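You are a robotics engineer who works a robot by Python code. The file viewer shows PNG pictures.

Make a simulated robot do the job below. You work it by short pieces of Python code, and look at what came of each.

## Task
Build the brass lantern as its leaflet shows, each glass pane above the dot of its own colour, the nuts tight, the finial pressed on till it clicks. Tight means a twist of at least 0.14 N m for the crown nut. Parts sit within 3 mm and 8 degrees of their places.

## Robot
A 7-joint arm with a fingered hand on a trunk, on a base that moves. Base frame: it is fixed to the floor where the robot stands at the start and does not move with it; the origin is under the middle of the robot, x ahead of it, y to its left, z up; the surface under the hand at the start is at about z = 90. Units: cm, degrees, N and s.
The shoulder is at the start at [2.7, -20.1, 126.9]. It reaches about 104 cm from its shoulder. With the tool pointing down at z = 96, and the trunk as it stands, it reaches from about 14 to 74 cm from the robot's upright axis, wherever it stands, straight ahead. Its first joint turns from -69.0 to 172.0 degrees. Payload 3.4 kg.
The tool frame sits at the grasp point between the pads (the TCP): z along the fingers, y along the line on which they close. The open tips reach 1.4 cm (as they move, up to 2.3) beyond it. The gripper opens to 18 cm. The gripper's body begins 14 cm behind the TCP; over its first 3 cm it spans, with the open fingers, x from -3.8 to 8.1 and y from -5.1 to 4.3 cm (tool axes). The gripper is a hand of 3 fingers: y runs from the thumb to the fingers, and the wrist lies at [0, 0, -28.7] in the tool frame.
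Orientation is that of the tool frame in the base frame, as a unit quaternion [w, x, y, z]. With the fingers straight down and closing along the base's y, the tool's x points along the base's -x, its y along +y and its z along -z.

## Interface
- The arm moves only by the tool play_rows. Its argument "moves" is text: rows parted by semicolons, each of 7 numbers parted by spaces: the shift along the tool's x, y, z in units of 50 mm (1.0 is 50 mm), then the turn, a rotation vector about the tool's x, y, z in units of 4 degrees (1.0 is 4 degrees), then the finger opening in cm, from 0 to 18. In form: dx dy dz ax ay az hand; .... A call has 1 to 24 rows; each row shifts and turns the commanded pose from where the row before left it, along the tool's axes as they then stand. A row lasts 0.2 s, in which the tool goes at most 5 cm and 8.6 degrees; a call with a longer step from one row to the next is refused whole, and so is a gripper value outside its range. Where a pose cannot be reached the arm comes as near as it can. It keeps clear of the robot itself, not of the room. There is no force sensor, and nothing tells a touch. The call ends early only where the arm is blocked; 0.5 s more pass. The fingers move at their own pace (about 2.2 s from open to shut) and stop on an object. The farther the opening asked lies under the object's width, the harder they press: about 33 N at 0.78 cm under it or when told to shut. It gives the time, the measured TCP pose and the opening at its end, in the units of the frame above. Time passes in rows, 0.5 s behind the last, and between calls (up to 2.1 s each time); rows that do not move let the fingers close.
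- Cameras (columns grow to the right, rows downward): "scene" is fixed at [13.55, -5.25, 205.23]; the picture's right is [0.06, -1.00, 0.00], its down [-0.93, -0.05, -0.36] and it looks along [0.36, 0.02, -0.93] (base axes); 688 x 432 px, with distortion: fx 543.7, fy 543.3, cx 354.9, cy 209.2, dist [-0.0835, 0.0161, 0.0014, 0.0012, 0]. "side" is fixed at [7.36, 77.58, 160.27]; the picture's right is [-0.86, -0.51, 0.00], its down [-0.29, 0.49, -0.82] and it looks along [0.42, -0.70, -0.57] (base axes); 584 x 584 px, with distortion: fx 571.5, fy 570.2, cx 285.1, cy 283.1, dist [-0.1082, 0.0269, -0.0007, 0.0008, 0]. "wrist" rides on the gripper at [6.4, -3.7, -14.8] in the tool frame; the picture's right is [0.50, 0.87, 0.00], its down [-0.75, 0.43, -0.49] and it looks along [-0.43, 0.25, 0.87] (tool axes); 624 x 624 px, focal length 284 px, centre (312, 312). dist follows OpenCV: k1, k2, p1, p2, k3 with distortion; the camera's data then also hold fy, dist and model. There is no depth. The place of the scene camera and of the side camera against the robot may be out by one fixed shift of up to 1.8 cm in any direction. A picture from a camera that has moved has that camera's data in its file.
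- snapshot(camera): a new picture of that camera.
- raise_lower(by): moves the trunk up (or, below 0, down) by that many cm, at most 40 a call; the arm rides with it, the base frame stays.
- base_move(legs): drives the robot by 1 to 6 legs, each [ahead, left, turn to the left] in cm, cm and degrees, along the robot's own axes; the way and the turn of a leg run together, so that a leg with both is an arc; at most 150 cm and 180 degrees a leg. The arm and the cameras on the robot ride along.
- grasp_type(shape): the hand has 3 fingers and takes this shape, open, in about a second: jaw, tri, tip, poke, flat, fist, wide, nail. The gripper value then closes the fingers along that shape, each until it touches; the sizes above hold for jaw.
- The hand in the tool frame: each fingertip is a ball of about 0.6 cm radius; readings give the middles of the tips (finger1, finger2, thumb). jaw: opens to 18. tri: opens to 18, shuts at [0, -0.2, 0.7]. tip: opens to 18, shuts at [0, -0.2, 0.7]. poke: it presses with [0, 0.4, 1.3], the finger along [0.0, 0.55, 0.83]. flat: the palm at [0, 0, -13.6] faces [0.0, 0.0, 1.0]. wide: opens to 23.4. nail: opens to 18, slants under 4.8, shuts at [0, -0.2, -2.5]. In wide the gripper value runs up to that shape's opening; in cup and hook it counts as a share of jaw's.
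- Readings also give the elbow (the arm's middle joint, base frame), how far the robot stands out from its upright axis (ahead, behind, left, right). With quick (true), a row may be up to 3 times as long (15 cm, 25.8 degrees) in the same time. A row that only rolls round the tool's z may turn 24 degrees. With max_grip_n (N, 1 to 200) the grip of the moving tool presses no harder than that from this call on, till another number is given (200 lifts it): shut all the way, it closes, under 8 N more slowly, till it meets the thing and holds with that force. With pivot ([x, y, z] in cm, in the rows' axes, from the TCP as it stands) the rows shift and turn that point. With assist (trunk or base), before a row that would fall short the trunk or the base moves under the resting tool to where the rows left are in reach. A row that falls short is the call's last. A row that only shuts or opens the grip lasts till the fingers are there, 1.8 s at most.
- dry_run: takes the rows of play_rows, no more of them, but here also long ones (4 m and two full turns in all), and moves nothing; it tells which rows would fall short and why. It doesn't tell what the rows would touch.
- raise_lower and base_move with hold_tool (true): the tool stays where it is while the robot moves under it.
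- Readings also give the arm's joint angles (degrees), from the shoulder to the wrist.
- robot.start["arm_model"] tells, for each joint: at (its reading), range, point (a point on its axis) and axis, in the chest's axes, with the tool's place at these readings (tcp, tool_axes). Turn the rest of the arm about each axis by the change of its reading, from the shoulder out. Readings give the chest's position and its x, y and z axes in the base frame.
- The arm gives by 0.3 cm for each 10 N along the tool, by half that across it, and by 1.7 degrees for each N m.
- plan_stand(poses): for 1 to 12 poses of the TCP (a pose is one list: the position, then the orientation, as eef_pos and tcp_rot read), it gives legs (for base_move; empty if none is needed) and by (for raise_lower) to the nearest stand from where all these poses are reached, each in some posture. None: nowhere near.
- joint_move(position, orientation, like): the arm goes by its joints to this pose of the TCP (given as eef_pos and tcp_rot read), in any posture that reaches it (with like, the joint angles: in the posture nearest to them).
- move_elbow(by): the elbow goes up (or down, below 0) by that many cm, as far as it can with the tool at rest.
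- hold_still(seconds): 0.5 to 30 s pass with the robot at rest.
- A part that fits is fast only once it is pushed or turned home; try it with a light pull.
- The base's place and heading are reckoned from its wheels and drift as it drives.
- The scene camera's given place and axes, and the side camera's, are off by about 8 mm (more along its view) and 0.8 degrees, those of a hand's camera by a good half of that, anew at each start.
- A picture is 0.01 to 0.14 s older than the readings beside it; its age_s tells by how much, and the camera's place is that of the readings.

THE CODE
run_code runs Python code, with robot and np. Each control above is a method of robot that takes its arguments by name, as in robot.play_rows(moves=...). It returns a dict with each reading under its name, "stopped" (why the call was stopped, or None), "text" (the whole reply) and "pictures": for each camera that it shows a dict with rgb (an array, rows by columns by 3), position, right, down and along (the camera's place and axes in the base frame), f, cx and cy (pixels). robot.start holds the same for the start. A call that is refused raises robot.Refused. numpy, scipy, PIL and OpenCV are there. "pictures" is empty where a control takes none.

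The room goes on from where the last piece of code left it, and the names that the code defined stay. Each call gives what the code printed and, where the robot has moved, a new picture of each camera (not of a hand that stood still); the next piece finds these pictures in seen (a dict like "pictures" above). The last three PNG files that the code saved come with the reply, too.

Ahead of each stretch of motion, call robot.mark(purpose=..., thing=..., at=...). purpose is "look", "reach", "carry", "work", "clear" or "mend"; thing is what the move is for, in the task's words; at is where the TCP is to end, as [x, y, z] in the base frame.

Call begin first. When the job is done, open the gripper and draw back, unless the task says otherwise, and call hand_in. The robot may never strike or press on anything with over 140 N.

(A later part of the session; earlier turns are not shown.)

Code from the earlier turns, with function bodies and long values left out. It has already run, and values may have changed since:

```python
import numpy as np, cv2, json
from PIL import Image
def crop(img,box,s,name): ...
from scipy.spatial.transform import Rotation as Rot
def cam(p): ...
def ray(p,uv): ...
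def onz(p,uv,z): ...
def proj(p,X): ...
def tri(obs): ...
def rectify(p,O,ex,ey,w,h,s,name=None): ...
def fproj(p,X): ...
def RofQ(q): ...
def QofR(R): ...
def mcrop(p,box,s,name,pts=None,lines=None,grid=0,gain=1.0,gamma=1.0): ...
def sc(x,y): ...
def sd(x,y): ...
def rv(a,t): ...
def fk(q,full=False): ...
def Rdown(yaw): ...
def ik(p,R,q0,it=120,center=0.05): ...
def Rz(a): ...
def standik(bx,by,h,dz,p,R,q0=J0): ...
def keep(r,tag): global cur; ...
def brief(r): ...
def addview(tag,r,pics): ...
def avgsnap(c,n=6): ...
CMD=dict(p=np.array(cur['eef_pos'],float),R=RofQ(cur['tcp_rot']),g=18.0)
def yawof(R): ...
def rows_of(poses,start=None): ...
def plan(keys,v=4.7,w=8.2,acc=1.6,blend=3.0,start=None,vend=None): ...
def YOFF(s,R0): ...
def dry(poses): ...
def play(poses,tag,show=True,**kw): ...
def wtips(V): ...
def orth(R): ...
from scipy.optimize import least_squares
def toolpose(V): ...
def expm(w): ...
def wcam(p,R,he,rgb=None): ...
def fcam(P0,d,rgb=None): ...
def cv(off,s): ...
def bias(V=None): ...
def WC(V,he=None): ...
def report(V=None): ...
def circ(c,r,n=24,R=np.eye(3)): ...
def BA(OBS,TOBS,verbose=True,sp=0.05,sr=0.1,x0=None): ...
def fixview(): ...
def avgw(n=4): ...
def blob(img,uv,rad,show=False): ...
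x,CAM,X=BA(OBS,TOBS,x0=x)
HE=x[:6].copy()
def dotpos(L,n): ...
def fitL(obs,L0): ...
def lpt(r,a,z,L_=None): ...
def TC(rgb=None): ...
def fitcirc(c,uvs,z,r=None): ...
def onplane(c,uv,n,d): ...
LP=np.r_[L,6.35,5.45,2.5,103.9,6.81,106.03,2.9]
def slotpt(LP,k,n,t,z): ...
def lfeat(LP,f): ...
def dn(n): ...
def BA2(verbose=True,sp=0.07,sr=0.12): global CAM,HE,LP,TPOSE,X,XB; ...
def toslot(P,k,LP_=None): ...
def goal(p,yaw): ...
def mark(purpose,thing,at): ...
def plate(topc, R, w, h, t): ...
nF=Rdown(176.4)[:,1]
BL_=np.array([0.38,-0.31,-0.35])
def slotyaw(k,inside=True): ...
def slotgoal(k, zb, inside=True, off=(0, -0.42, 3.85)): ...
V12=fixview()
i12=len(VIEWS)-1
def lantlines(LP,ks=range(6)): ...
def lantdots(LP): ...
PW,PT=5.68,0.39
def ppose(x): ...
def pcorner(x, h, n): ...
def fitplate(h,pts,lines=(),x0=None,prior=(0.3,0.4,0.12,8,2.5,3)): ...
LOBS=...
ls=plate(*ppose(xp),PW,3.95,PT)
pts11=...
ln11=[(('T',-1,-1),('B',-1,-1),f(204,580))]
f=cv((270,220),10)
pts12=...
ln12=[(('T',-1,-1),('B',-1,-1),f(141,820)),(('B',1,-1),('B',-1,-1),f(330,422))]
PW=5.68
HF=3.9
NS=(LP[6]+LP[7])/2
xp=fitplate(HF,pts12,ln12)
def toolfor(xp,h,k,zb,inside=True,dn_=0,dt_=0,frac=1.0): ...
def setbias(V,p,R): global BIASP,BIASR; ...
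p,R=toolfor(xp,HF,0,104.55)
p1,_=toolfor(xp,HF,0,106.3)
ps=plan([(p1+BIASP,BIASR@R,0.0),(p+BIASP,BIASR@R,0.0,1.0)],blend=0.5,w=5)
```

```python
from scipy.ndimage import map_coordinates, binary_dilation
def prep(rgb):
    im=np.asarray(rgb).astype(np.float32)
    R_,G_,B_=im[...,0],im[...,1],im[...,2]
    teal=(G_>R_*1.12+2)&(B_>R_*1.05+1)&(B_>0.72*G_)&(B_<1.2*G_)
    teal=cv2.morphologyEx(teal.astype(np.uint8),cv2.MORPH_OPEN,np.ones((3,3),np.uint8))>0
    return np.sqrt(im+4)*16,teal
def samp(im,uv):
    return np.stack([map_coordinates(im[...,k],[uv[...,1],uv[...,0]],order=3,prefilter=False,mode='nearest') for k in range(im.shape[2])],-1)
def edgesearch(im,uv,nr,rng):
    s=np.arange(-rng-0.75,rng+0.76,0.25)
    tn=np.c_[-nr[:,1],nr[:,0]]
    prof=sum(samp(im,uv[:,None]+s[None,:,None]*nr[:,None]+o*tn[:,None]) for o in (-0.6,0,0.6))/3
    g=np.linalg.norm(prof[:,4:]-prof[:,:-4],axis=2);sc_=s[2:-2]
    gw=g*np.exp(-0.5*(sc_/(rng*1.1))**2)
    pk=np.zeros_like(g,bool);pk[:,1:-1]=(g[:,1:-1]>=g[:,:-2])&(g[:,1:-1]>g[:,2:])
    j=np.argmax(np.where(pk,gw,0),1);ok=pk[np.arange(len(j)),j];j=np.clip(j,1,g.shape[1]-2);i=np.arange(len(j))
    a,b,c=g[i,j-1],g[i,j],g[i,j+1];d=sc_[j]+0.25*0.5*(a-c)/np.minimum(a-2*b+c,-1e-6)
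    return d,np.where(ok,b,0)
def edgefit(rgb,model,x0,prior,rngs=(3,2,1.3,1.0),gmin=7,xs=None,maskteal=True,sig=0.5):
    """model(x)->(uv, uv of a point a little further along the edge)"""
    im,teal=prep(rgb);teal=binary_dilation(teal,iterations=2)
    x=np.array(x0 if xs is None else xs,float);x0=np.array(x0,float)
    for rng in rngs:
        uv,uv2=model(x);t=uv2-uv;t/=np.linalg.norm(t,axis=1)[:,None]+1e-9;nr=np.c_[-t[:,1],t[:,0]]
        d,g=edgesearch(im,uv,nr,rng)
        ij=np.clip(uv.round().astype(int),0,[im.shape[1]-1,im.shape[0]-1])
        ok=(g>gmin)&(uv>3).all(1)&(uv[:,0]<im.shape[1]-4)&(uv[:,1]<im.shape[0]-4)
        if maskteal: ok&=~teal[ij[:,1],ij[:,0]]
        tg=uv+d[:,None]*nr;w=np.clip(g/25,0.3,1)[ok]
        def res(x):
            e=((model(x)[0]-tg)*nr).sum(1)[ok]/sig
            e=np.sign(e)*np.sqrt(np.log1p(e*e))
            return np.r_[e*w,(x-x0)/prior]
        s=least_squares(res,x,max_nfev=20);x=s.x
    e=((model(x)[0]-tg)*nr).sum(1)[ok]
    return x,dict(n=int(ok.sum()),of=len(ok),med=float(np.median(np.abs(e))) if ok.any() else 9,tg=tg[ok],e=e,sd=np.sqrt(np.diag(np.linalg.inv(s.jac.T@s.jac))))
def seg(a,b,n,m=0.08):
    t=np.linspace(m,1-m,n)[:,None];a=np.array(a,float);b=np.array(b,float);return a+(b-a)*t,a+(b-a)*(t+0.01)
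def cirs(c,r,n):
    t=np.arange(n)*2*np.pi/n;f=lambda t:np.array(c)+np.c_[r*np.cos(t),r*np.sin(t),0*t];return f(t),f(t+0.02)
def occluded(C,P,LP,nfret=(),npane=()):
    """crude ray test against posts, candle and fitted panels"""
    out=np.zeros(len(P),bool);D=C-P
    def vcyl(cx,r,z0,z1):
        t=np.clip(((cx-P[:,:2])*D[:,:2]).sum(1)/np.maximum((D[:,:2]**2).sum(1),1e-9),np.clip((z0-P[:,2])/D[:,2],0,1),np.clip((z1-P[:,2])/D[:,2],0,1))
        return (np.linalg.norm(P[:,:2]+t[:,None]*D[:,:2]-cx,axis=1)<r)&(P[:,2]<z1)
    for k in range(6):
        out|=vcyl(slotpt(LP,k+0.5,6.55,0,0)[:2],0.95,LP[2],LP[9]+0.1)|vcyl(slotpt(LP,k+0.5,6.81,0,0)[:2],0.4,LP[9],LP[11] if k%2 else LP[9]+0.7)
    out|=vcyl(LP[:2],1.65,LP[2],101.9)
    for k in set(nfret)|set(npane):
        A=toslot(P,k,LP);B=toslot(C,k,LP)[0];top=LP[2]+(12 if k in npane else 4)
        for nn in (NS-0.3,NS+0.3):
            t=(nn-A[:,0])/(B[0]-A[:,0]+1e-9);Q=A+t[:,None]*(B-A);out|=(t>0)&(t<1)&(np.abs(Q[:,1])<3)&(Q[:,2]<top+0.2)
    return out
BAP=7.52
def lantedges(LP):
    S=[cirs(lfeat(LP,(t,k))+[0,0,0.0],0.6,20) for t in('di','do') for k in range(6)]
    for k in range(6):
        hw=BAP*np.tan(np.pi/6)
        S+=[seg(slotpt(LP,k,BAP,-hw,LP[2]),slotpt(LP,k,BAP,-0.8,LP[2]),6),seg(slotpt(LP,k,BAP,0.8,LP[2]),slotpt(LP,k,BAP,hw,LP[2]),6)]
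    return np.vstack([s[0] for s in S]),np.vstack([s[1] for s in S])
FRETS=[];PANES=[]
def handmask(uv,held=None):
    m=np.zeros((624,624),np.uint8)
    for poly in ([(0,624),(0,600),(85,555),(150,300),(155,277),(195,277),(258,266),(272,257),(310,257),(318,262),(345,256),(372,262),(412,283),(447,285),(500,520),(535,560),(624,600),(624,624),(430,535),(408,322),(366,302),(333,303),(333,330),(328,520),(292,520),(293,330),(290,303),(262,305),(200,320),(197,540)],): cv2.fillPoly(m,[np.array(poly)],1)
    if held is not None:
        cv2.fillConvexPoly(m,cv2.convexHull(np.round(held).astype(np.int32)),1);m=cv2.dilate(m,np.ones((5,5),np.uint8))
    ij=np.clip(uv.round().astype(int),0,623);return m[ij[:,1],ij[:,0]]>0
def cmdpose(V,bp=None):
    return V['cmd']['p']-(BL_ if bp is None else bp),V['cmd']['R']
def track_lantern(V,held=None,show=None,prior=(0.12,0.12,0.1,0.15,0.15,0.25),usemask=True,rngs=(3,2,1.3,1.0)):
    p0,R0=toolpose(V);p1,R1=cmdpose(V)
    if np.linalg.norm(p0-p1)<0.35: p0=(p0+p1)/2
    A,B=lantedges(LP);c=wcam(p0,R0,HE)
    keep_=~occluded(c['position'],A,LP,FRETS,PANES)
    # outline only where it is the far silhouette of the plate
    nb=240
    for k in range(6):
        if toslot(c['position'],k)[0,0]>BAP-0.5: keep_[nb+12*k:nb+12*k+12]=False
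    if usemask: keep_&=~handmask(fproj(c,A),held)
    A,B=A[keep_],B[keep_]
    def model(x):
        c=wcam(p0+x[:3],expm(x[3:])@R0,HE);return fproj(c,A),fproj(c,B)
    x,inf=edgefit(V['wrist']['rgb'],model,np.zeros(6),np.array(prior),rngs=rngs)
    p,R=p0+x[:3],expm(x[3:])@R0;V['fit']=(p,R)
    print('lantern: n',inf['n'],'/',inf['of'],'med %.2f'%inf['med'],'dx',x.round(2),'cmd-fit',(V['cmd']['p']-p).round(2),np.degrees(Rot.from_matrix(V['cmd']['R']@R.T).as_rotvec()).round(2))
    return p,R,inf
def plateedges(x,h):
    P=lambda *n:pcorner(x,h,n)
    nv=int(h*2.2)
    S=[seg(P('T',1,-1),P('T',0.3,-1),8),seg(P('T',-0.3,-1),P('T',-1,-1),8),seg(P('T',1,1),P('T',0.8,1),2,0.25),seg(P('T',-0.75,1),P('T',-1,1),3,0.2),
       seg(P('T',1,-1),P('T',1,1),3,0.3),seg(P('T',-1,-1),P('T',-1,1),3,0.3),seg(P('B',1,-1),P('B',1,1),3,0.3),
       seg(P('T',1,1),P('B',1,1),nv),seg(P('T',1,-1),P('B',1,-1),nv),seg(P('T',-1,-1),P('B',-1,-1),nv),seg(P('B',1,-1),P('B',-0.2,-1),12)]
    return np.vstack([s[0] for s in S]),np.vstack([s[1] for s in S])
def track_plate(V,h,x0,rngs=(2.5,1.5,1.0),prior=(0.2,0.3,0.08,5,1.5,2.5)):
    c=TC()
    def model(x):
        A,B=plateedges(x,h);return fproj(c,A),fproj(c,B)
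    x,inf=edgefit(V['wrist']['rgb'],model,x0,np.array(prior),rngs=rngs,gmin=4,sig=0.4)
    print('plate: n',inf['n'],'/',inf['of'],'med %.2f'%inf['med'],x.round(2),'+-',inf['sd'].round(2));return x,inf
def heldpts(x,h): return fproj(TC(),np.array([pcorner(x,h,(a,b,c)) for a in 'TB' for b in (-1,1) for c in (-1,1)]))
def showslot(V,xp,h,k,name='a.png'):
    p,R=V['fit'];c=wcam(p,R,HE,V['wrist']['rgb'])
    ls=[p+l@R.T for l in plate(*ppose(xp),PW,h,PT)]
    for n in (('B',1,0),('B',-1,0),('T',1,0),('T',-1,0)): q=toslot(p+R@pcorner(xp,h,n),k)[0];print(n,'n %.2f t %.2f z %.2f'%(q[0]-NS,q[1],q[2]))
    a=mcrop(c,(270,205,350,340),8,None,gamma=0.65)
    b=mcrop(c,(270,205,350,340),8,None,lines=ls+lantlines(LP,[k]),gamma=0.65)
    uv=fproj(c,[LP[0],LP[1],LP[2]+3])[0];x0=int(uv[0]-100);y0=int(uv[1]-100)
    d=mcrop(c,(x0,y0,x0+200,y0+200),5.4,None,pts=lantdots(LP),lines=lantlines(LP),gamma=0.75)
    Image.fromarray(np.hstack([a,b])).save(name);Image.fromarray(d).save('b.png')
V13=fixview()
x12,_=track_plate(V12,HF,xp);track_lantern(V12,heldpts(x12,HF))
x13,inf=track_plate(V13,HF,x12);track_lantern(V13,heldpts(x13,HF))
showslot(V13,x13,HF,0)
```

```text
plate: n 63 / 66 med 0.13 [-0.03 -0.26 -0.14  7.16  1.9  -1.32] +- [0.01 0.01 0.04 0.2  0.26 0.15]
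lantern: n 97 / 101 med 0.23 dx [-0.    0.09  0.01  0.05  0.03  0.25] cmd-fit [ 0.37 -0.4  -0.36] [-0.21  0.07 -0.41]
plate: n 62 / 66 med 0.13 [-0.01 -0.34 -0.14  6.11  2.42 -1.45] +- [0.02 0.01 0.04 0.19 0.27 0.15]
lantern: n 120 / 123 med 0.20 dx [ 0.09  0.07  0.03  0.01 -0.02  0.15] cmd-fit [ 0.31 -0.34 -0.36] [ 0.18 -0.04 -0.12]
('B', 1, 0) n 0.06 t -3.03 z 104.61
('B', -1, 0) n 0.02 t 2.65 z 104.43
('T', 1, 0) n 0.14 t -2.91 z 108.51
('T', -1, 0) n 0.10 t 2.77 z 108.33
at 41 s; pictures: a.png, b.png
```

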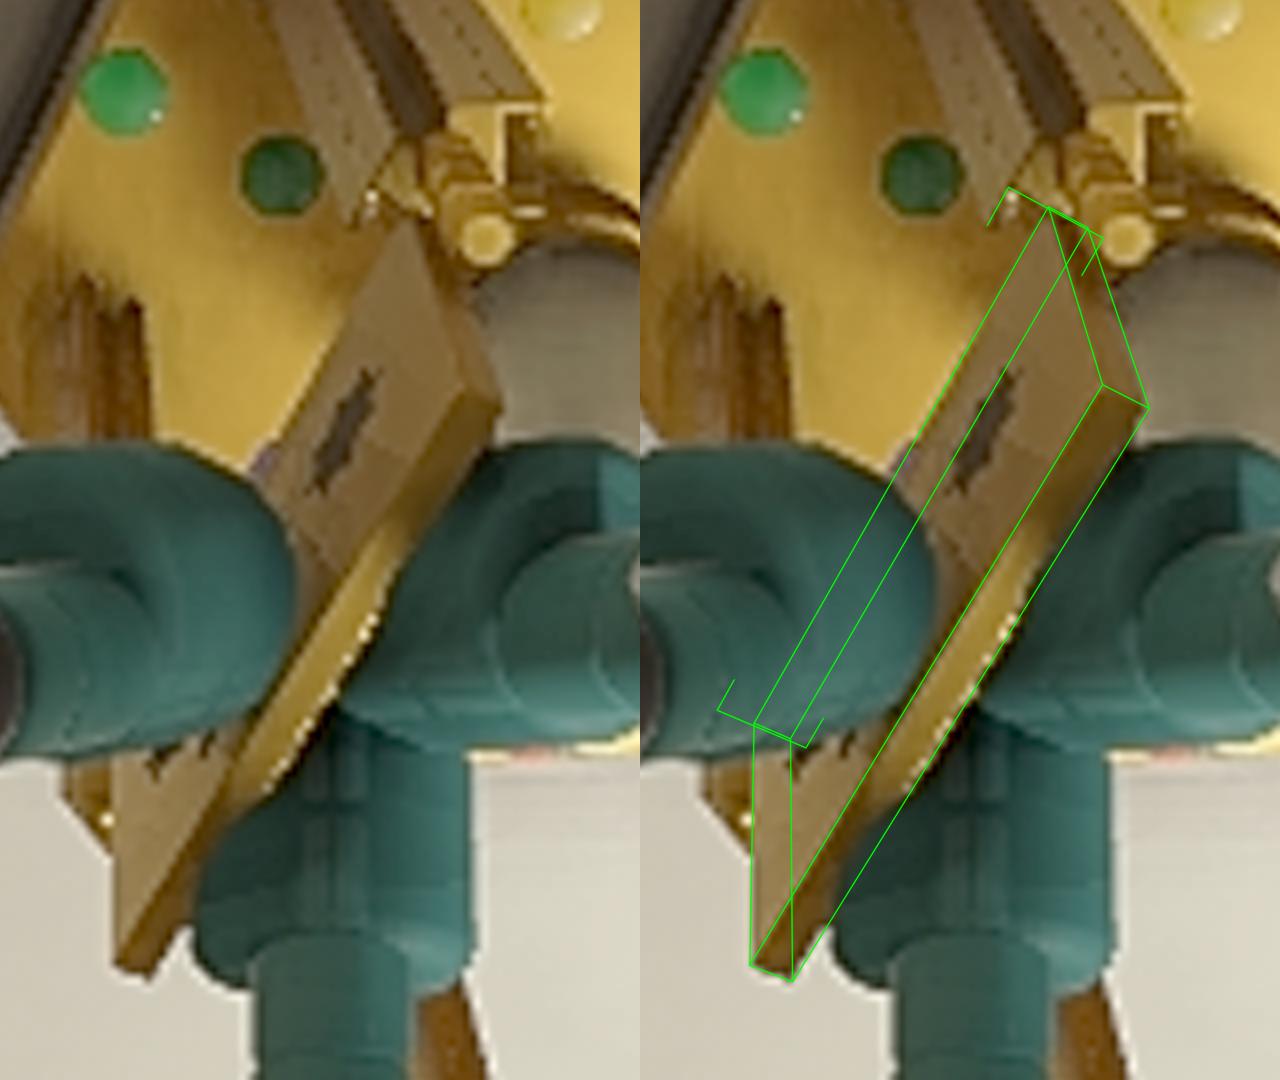

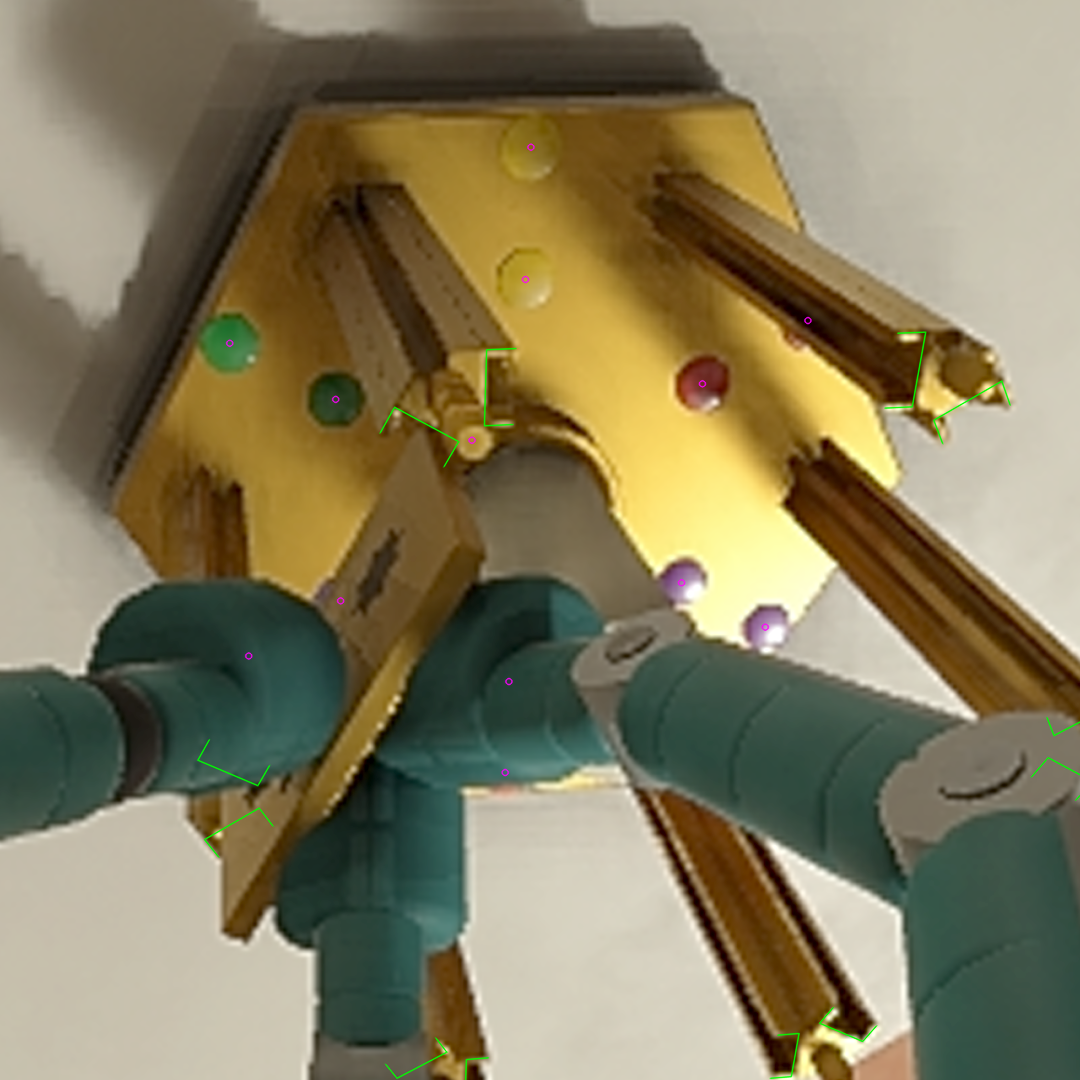

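```python
xp=x13.copy();xp[4]=1.3;xp[0]=-0.03
setbias(V13,*V13['fit'])
mark('work','brass panel',slotgoal(0,LP[2])[0])
ps=[]
for zb in (104.35,104.0,103.6,103.1,102.4,101.7,101.2):
    p,R=toolfor(xp,HF,0,zb);ps.append((p+BIASP,BIASR@R,0.0))
print(ps[0][0]-CMD['p'])
V14=play(ps,'F1 entering');report()
V14['wrist']['rgb']=avgw()
x14,inf=track_plate(V14,HF,x13);track_lantern(V14,heldpts(x14,HF))
showslot(V14,x14,HF,0)
```

```text
[-0.129  0.008 -0.176]
F1 entering t 43.6 pos [59.68, -42.18, 105.13] err [-0.313  0.17   0.489] rot err [-0.15 -0.12 -0.24] gap 0.45 j [77.6, 77.5, -72.8, 50.2, -98.0, 97.4, -34.6] chest [3.23, 18.01, 135.26]
 cam-derived [ 59.48 -42.11 105.09] cmd-meas [ 0.51 -0.24 -0.45] rot [ 0.11 -0.12  0.17] yaw -161.69 eef-cam [ 0.2  -0.07  0.04] tips [[0.49, 0.18, 0.72], [-0.3, 0.15, 0.79], [0.04, -1.02, 0.6]]
plate: n 58 / 66 med 0.15 [-0.04 -0.32 -0.11  6.17  1.54 -1.66] +- [0.02 0.01 0.06 0.2  0.47 0.16]
lantern: n 116 / 117 med 0.23 dx [ 0.12  0.01  0.07  0.01 -0.01 -0.05] cmd-fit [ 0.32 -0.29 -0.47] [ 0.1  -0.11  0.23]
('B', 1, 0) n -0.06 t -2.89 z 101.29
('B', -1, 0) n -0.04 t 2.79 z 101.28
('T', 1, 0) n -0.06 t -2.88 z 105.19
('T', -1, 0) n -0.04 t 2.80 z 105.18
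at 44 s; pictures: scene, wrist, side, a.png, b.png
```

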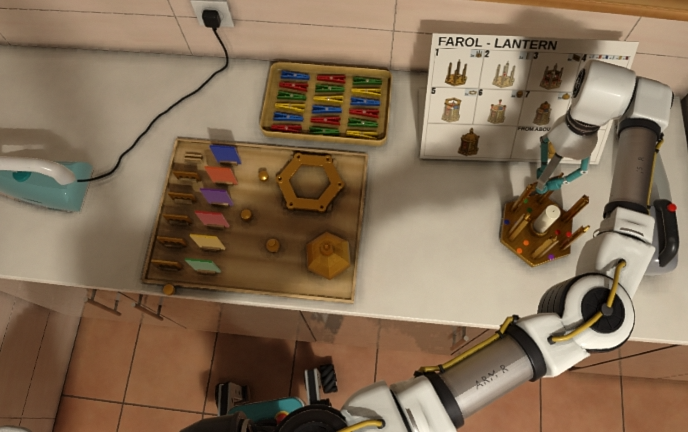

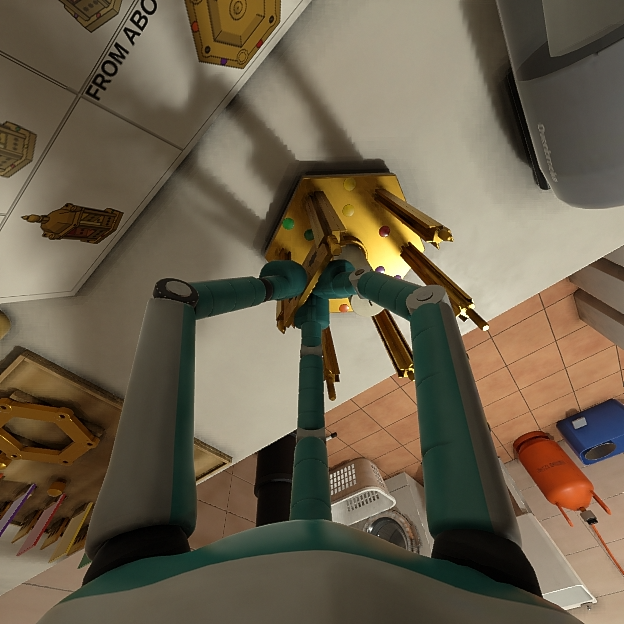

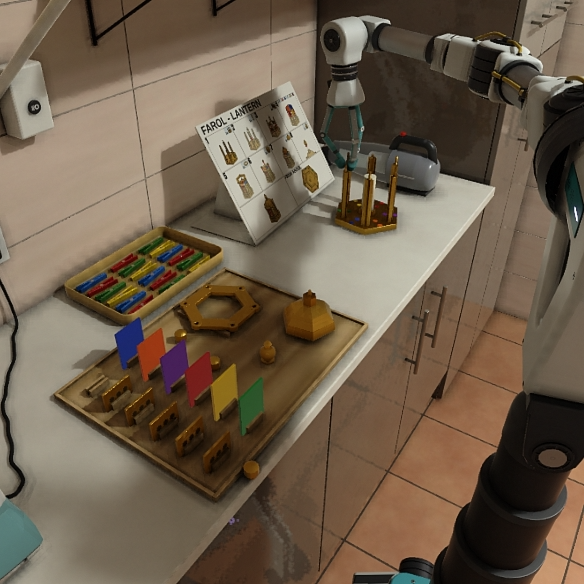

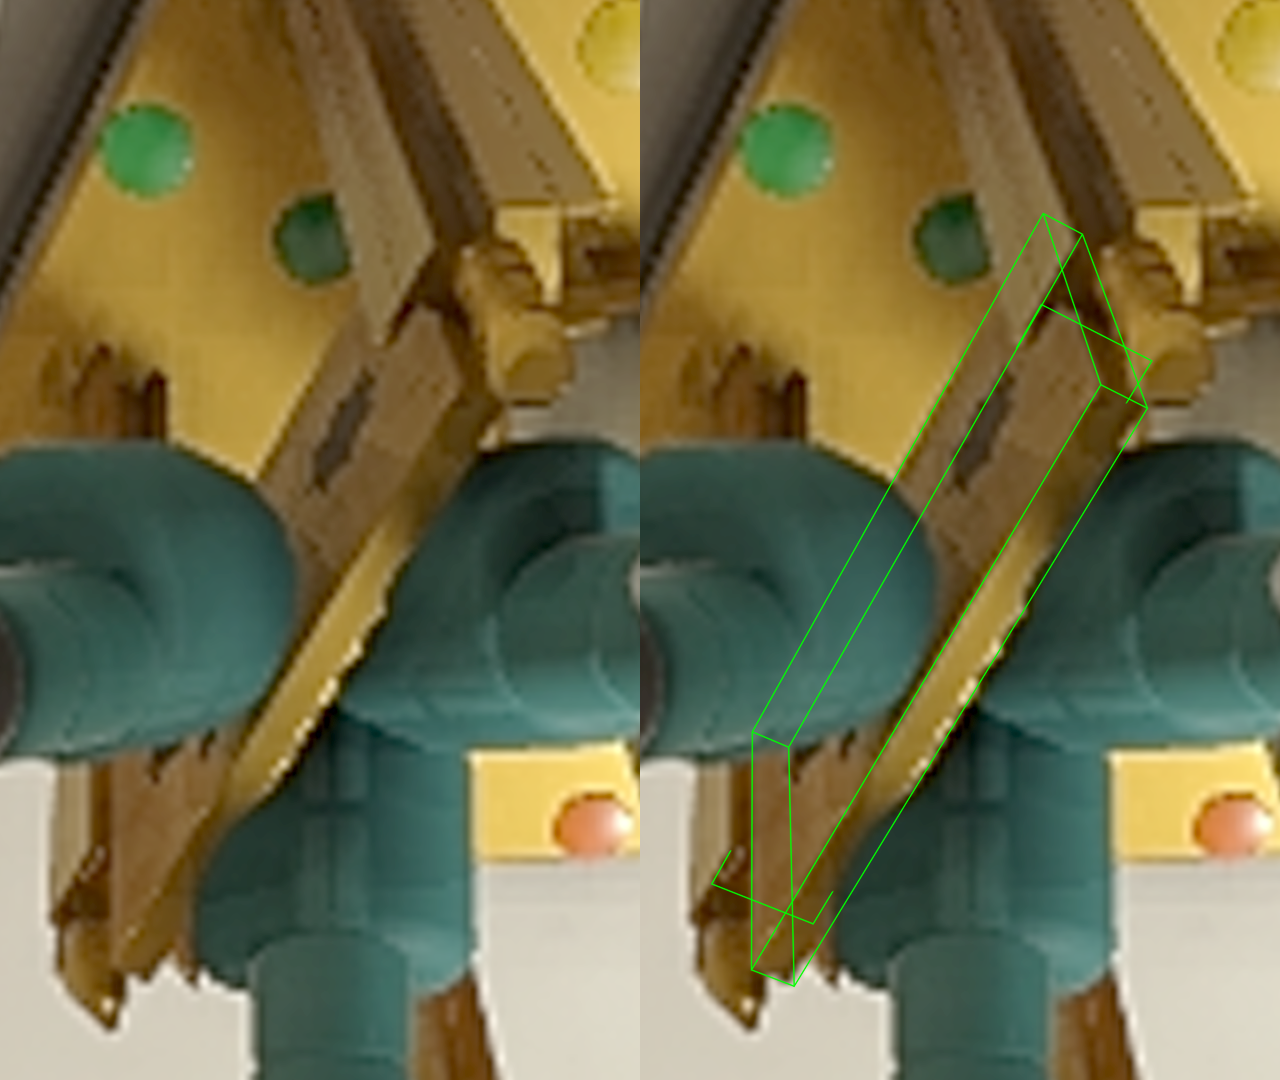

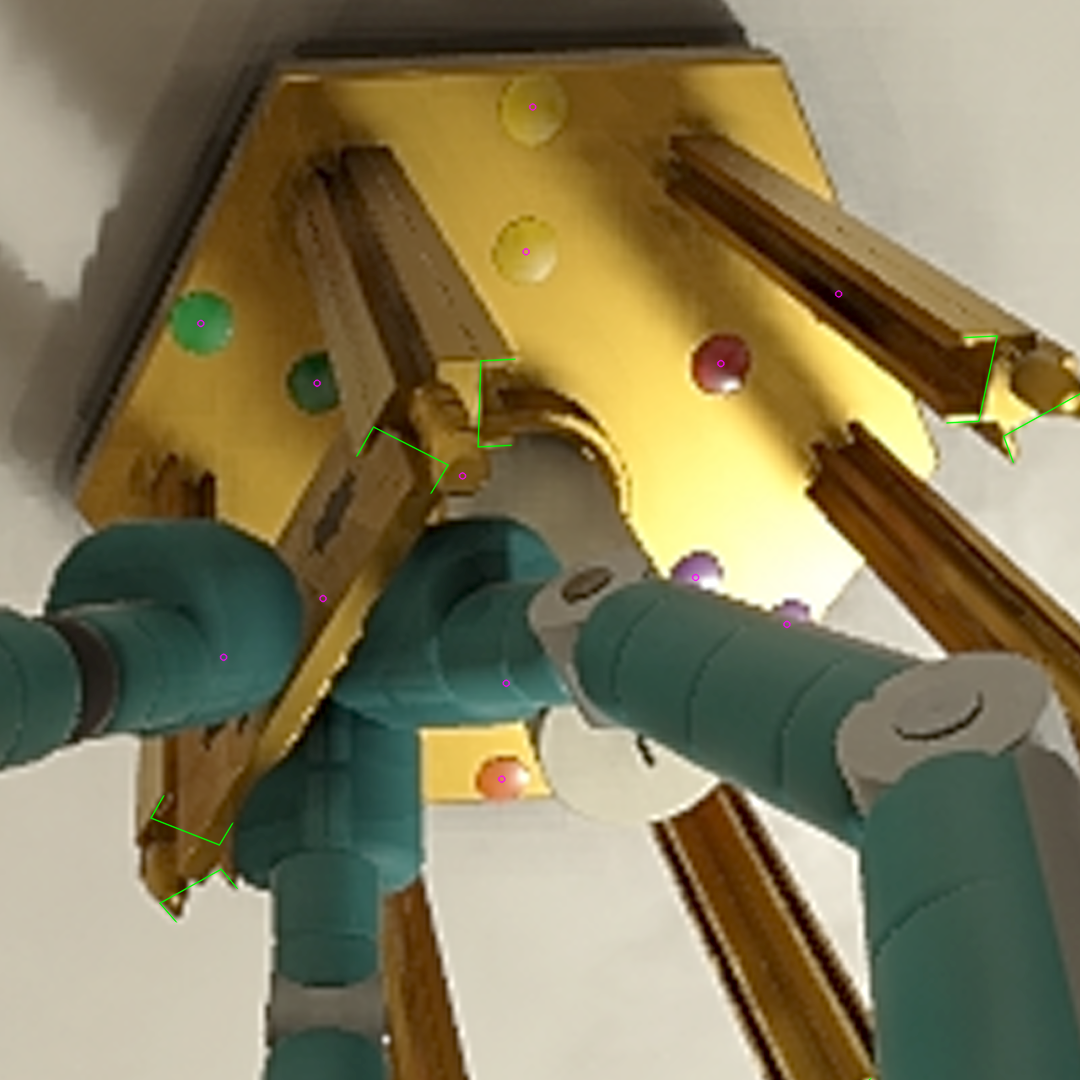

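```python
PIN=np.array([0,0,0.8])
def downposes(xp,h,k,zbs,fracs,inside=True):
    c,Rh=ppose(xp);pin=c+Rh@PIN;Rp=Rdown(slotyaw(k,inside));out=[]
    for zb,fr in zip(zbs,fracs):
        Rt=Rp@expm([xp[3]*fr,xp[4]*fr,xp[5]]).T
        out.append((slotpt(LP,k,NS,0,zb+h-PIN[2])-Rt@pin+BIASP,BIASR@Rt,0.0))
    return out
setbias(V14,*V14['fit']);BIASP[2]=-0.4
xp=x14.copy();xp[4]=1.0
ps=downposes(xp,HF,0,[100.9,100.4,99.8,99.1,98.3,97.5,97.0],[0.92,0.75,0.5,0.25,0.08,0,0])
print([(q[0]-CMD['p']).round(2) for q in ps])
V15=play(ps,'F1 mid');report()
V15['wrist']['rgb']=avgw()
x15,inf=track_plate(V15,HF,x14*[1,1,1,0.2,0.5,1]+[0,-0.07,0,0,0,0]);track_lantern(V15,heldpts(x15,HF))
showslot(V15,x15,HF,0)
```

```text
[array([ 0.03,  0.05, -0.31]), array([ 0.01,  0.05, -0.82]), array([-0.  ,  0.05, -1.43]), array([-0.02,  0.04, -2.14]), array([-0.04,  0.04, -2.95]), array([-0.04,  0.04, -3.75]), array([-0.04,  0.04, -4.25])]
F1 mid t 45.4 pos [59.7, -42.12, 100.74] err [-0.251  0.189  0.351] rot err [-0.08 -0.05  0.  ] gap 0.45 j [69.4, 82.6, -73.5, 56.9, -90.1, 84.7, -33.0] chest [3.2, 18.01, 135.26]
 cam-derived [ 59.6  -42.17 100.71] cmd-meas [ 0.36 -0.14 -0.32] rot [-0.01 -0.01 -0.03] yaw -161.42 eef-cam [0.1  0.05 0.03] tips [[0.49, 0.18, 0.72], [-0.3, 0.15, 0.79], [0.04, -1.02, 0.6]]
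plate: n 53 / 66 med 0.18 [ 0.05 -0.4  -0.12  1.61  1.88 -1.15] +- [0.03 0.02 0.07 0.25 0.66 0.18]
lantern: n 99 / 103 med 0.16 dx [-0.    0.02  0.07  0.02  0.03  0.05] cmd-fit [ 0.37 -0.24 -0.41] [-0.03 -0.04 -0.08]
('B', 1, 0) n 0.04 t -3.06 z 97.11
('B', -1, 0) n 0.06 t 2.61 z 96.93
('T', 1, 0) n -0.08 t -2.94 z 101.01
('T', -1, 0) n -0.05 t 2.74 z 100.83
at 45 s; pictures: scene, wrist, side, a.png, b.png
```

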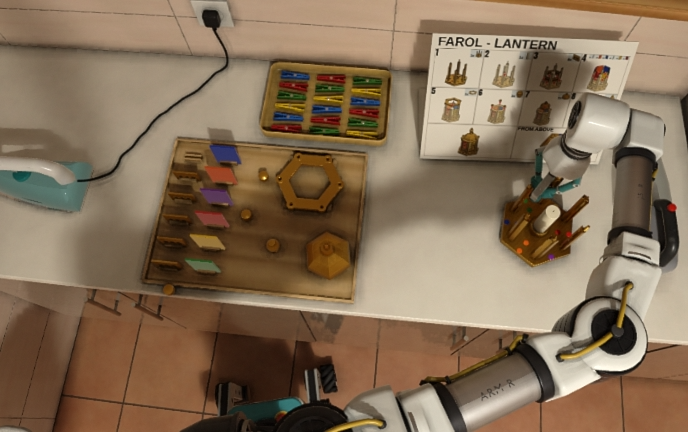

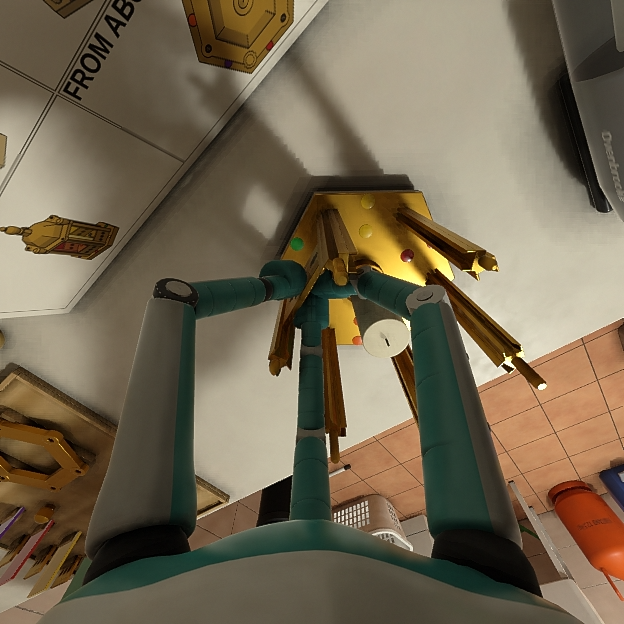

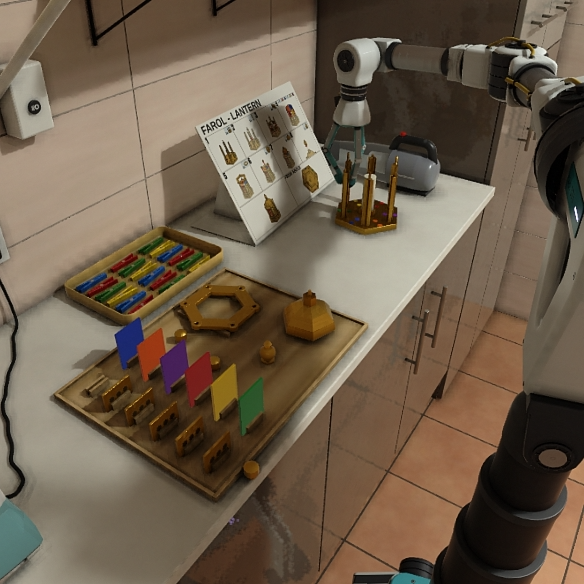

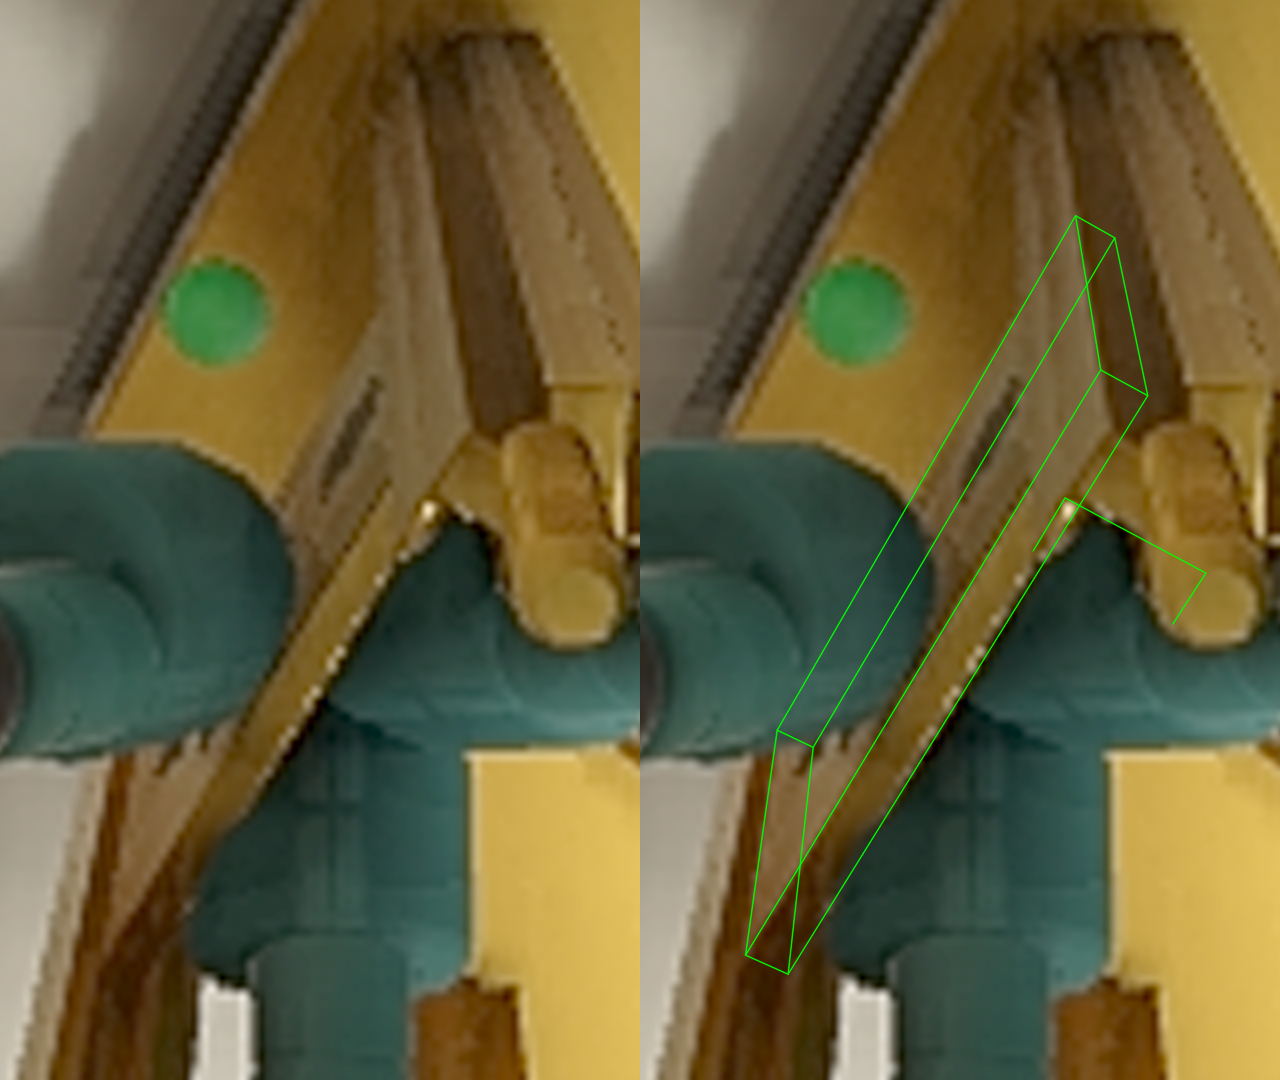

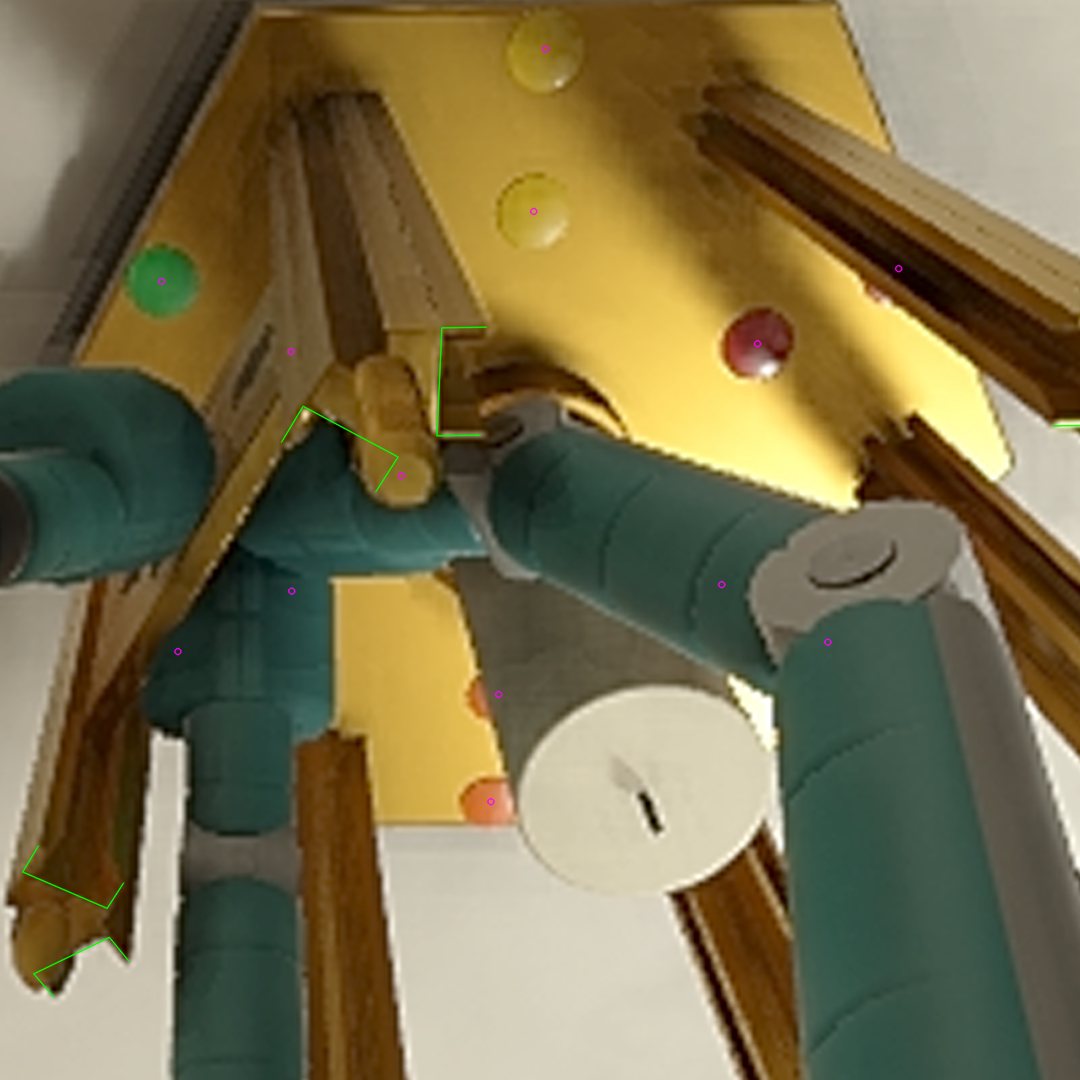

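```python
P0=CMD['p'].copy();Rc=CMD['R']
dz=97.0-(LP[2]-0.12)
ps=plan([(P0-[0,0,dz-1],Rc,0.0,1.2),(P0-[0,0,dz],Rc,0.0,0.5)],blend=0.3)
V16=play(ps,'F1 down');report()
V16['wrist']['rgb']=avgw()
x16,inf=track_plate(V16,HF,x15);track_lantern(V16,heldpts(x16,HF))
showslot(V16,x16,HF,0)
```

```text
F1 down t 47.0 pos [59.64, -42.1, 95.53] err [-0.311  0.209  0.376] rot err [ 0.08 -0.02  0.  ] gap 0.45 j [63.8, 81.0, -75.2, 54.8, -86.9, 78.1, -34.0] chest [3.19, 18.01, 135.26]
 cam-derived [ 59.47 -42.06  95.66] cmd-meas [ 0.48 -0.25 -0.51] rot [-0.05  0.02 -0.06] yaw -161.39 eef-cam [ 0.17 -0.04 -0.13] tips [[0.5, 0.23, 0.61], [-0.3, 0.15, 0.79], [0.04, -1.02, 0.6]]
plate: n 50 / 66 med 0.17 [ 0.03 -0.4  -0.15  2.09  1.82 -1.03] +- [0.04 0.02 0.07 0.27 0.65 0.2 ]
lantern: n 70 / 74 med 0.19 dx [ 0.04 -0.04  0.09  0.02  0.01  0.09] cmd-fit [ 0.39 -0.24 -0.52] [-0.08  0.01 -0.15]
('B', 1, 0) n 0.05 t -3.03 z 92.02
('B', -1, 0) n 0.08 t 2.65 z 91.85
('T', 1, 0) n -0.11 t -2.91 z 95.91
('T', -1, 0) n -0.08 t 2.77 z 95.74
at 47 s; pictures: scene, wrist, side, a.png, b.png
```

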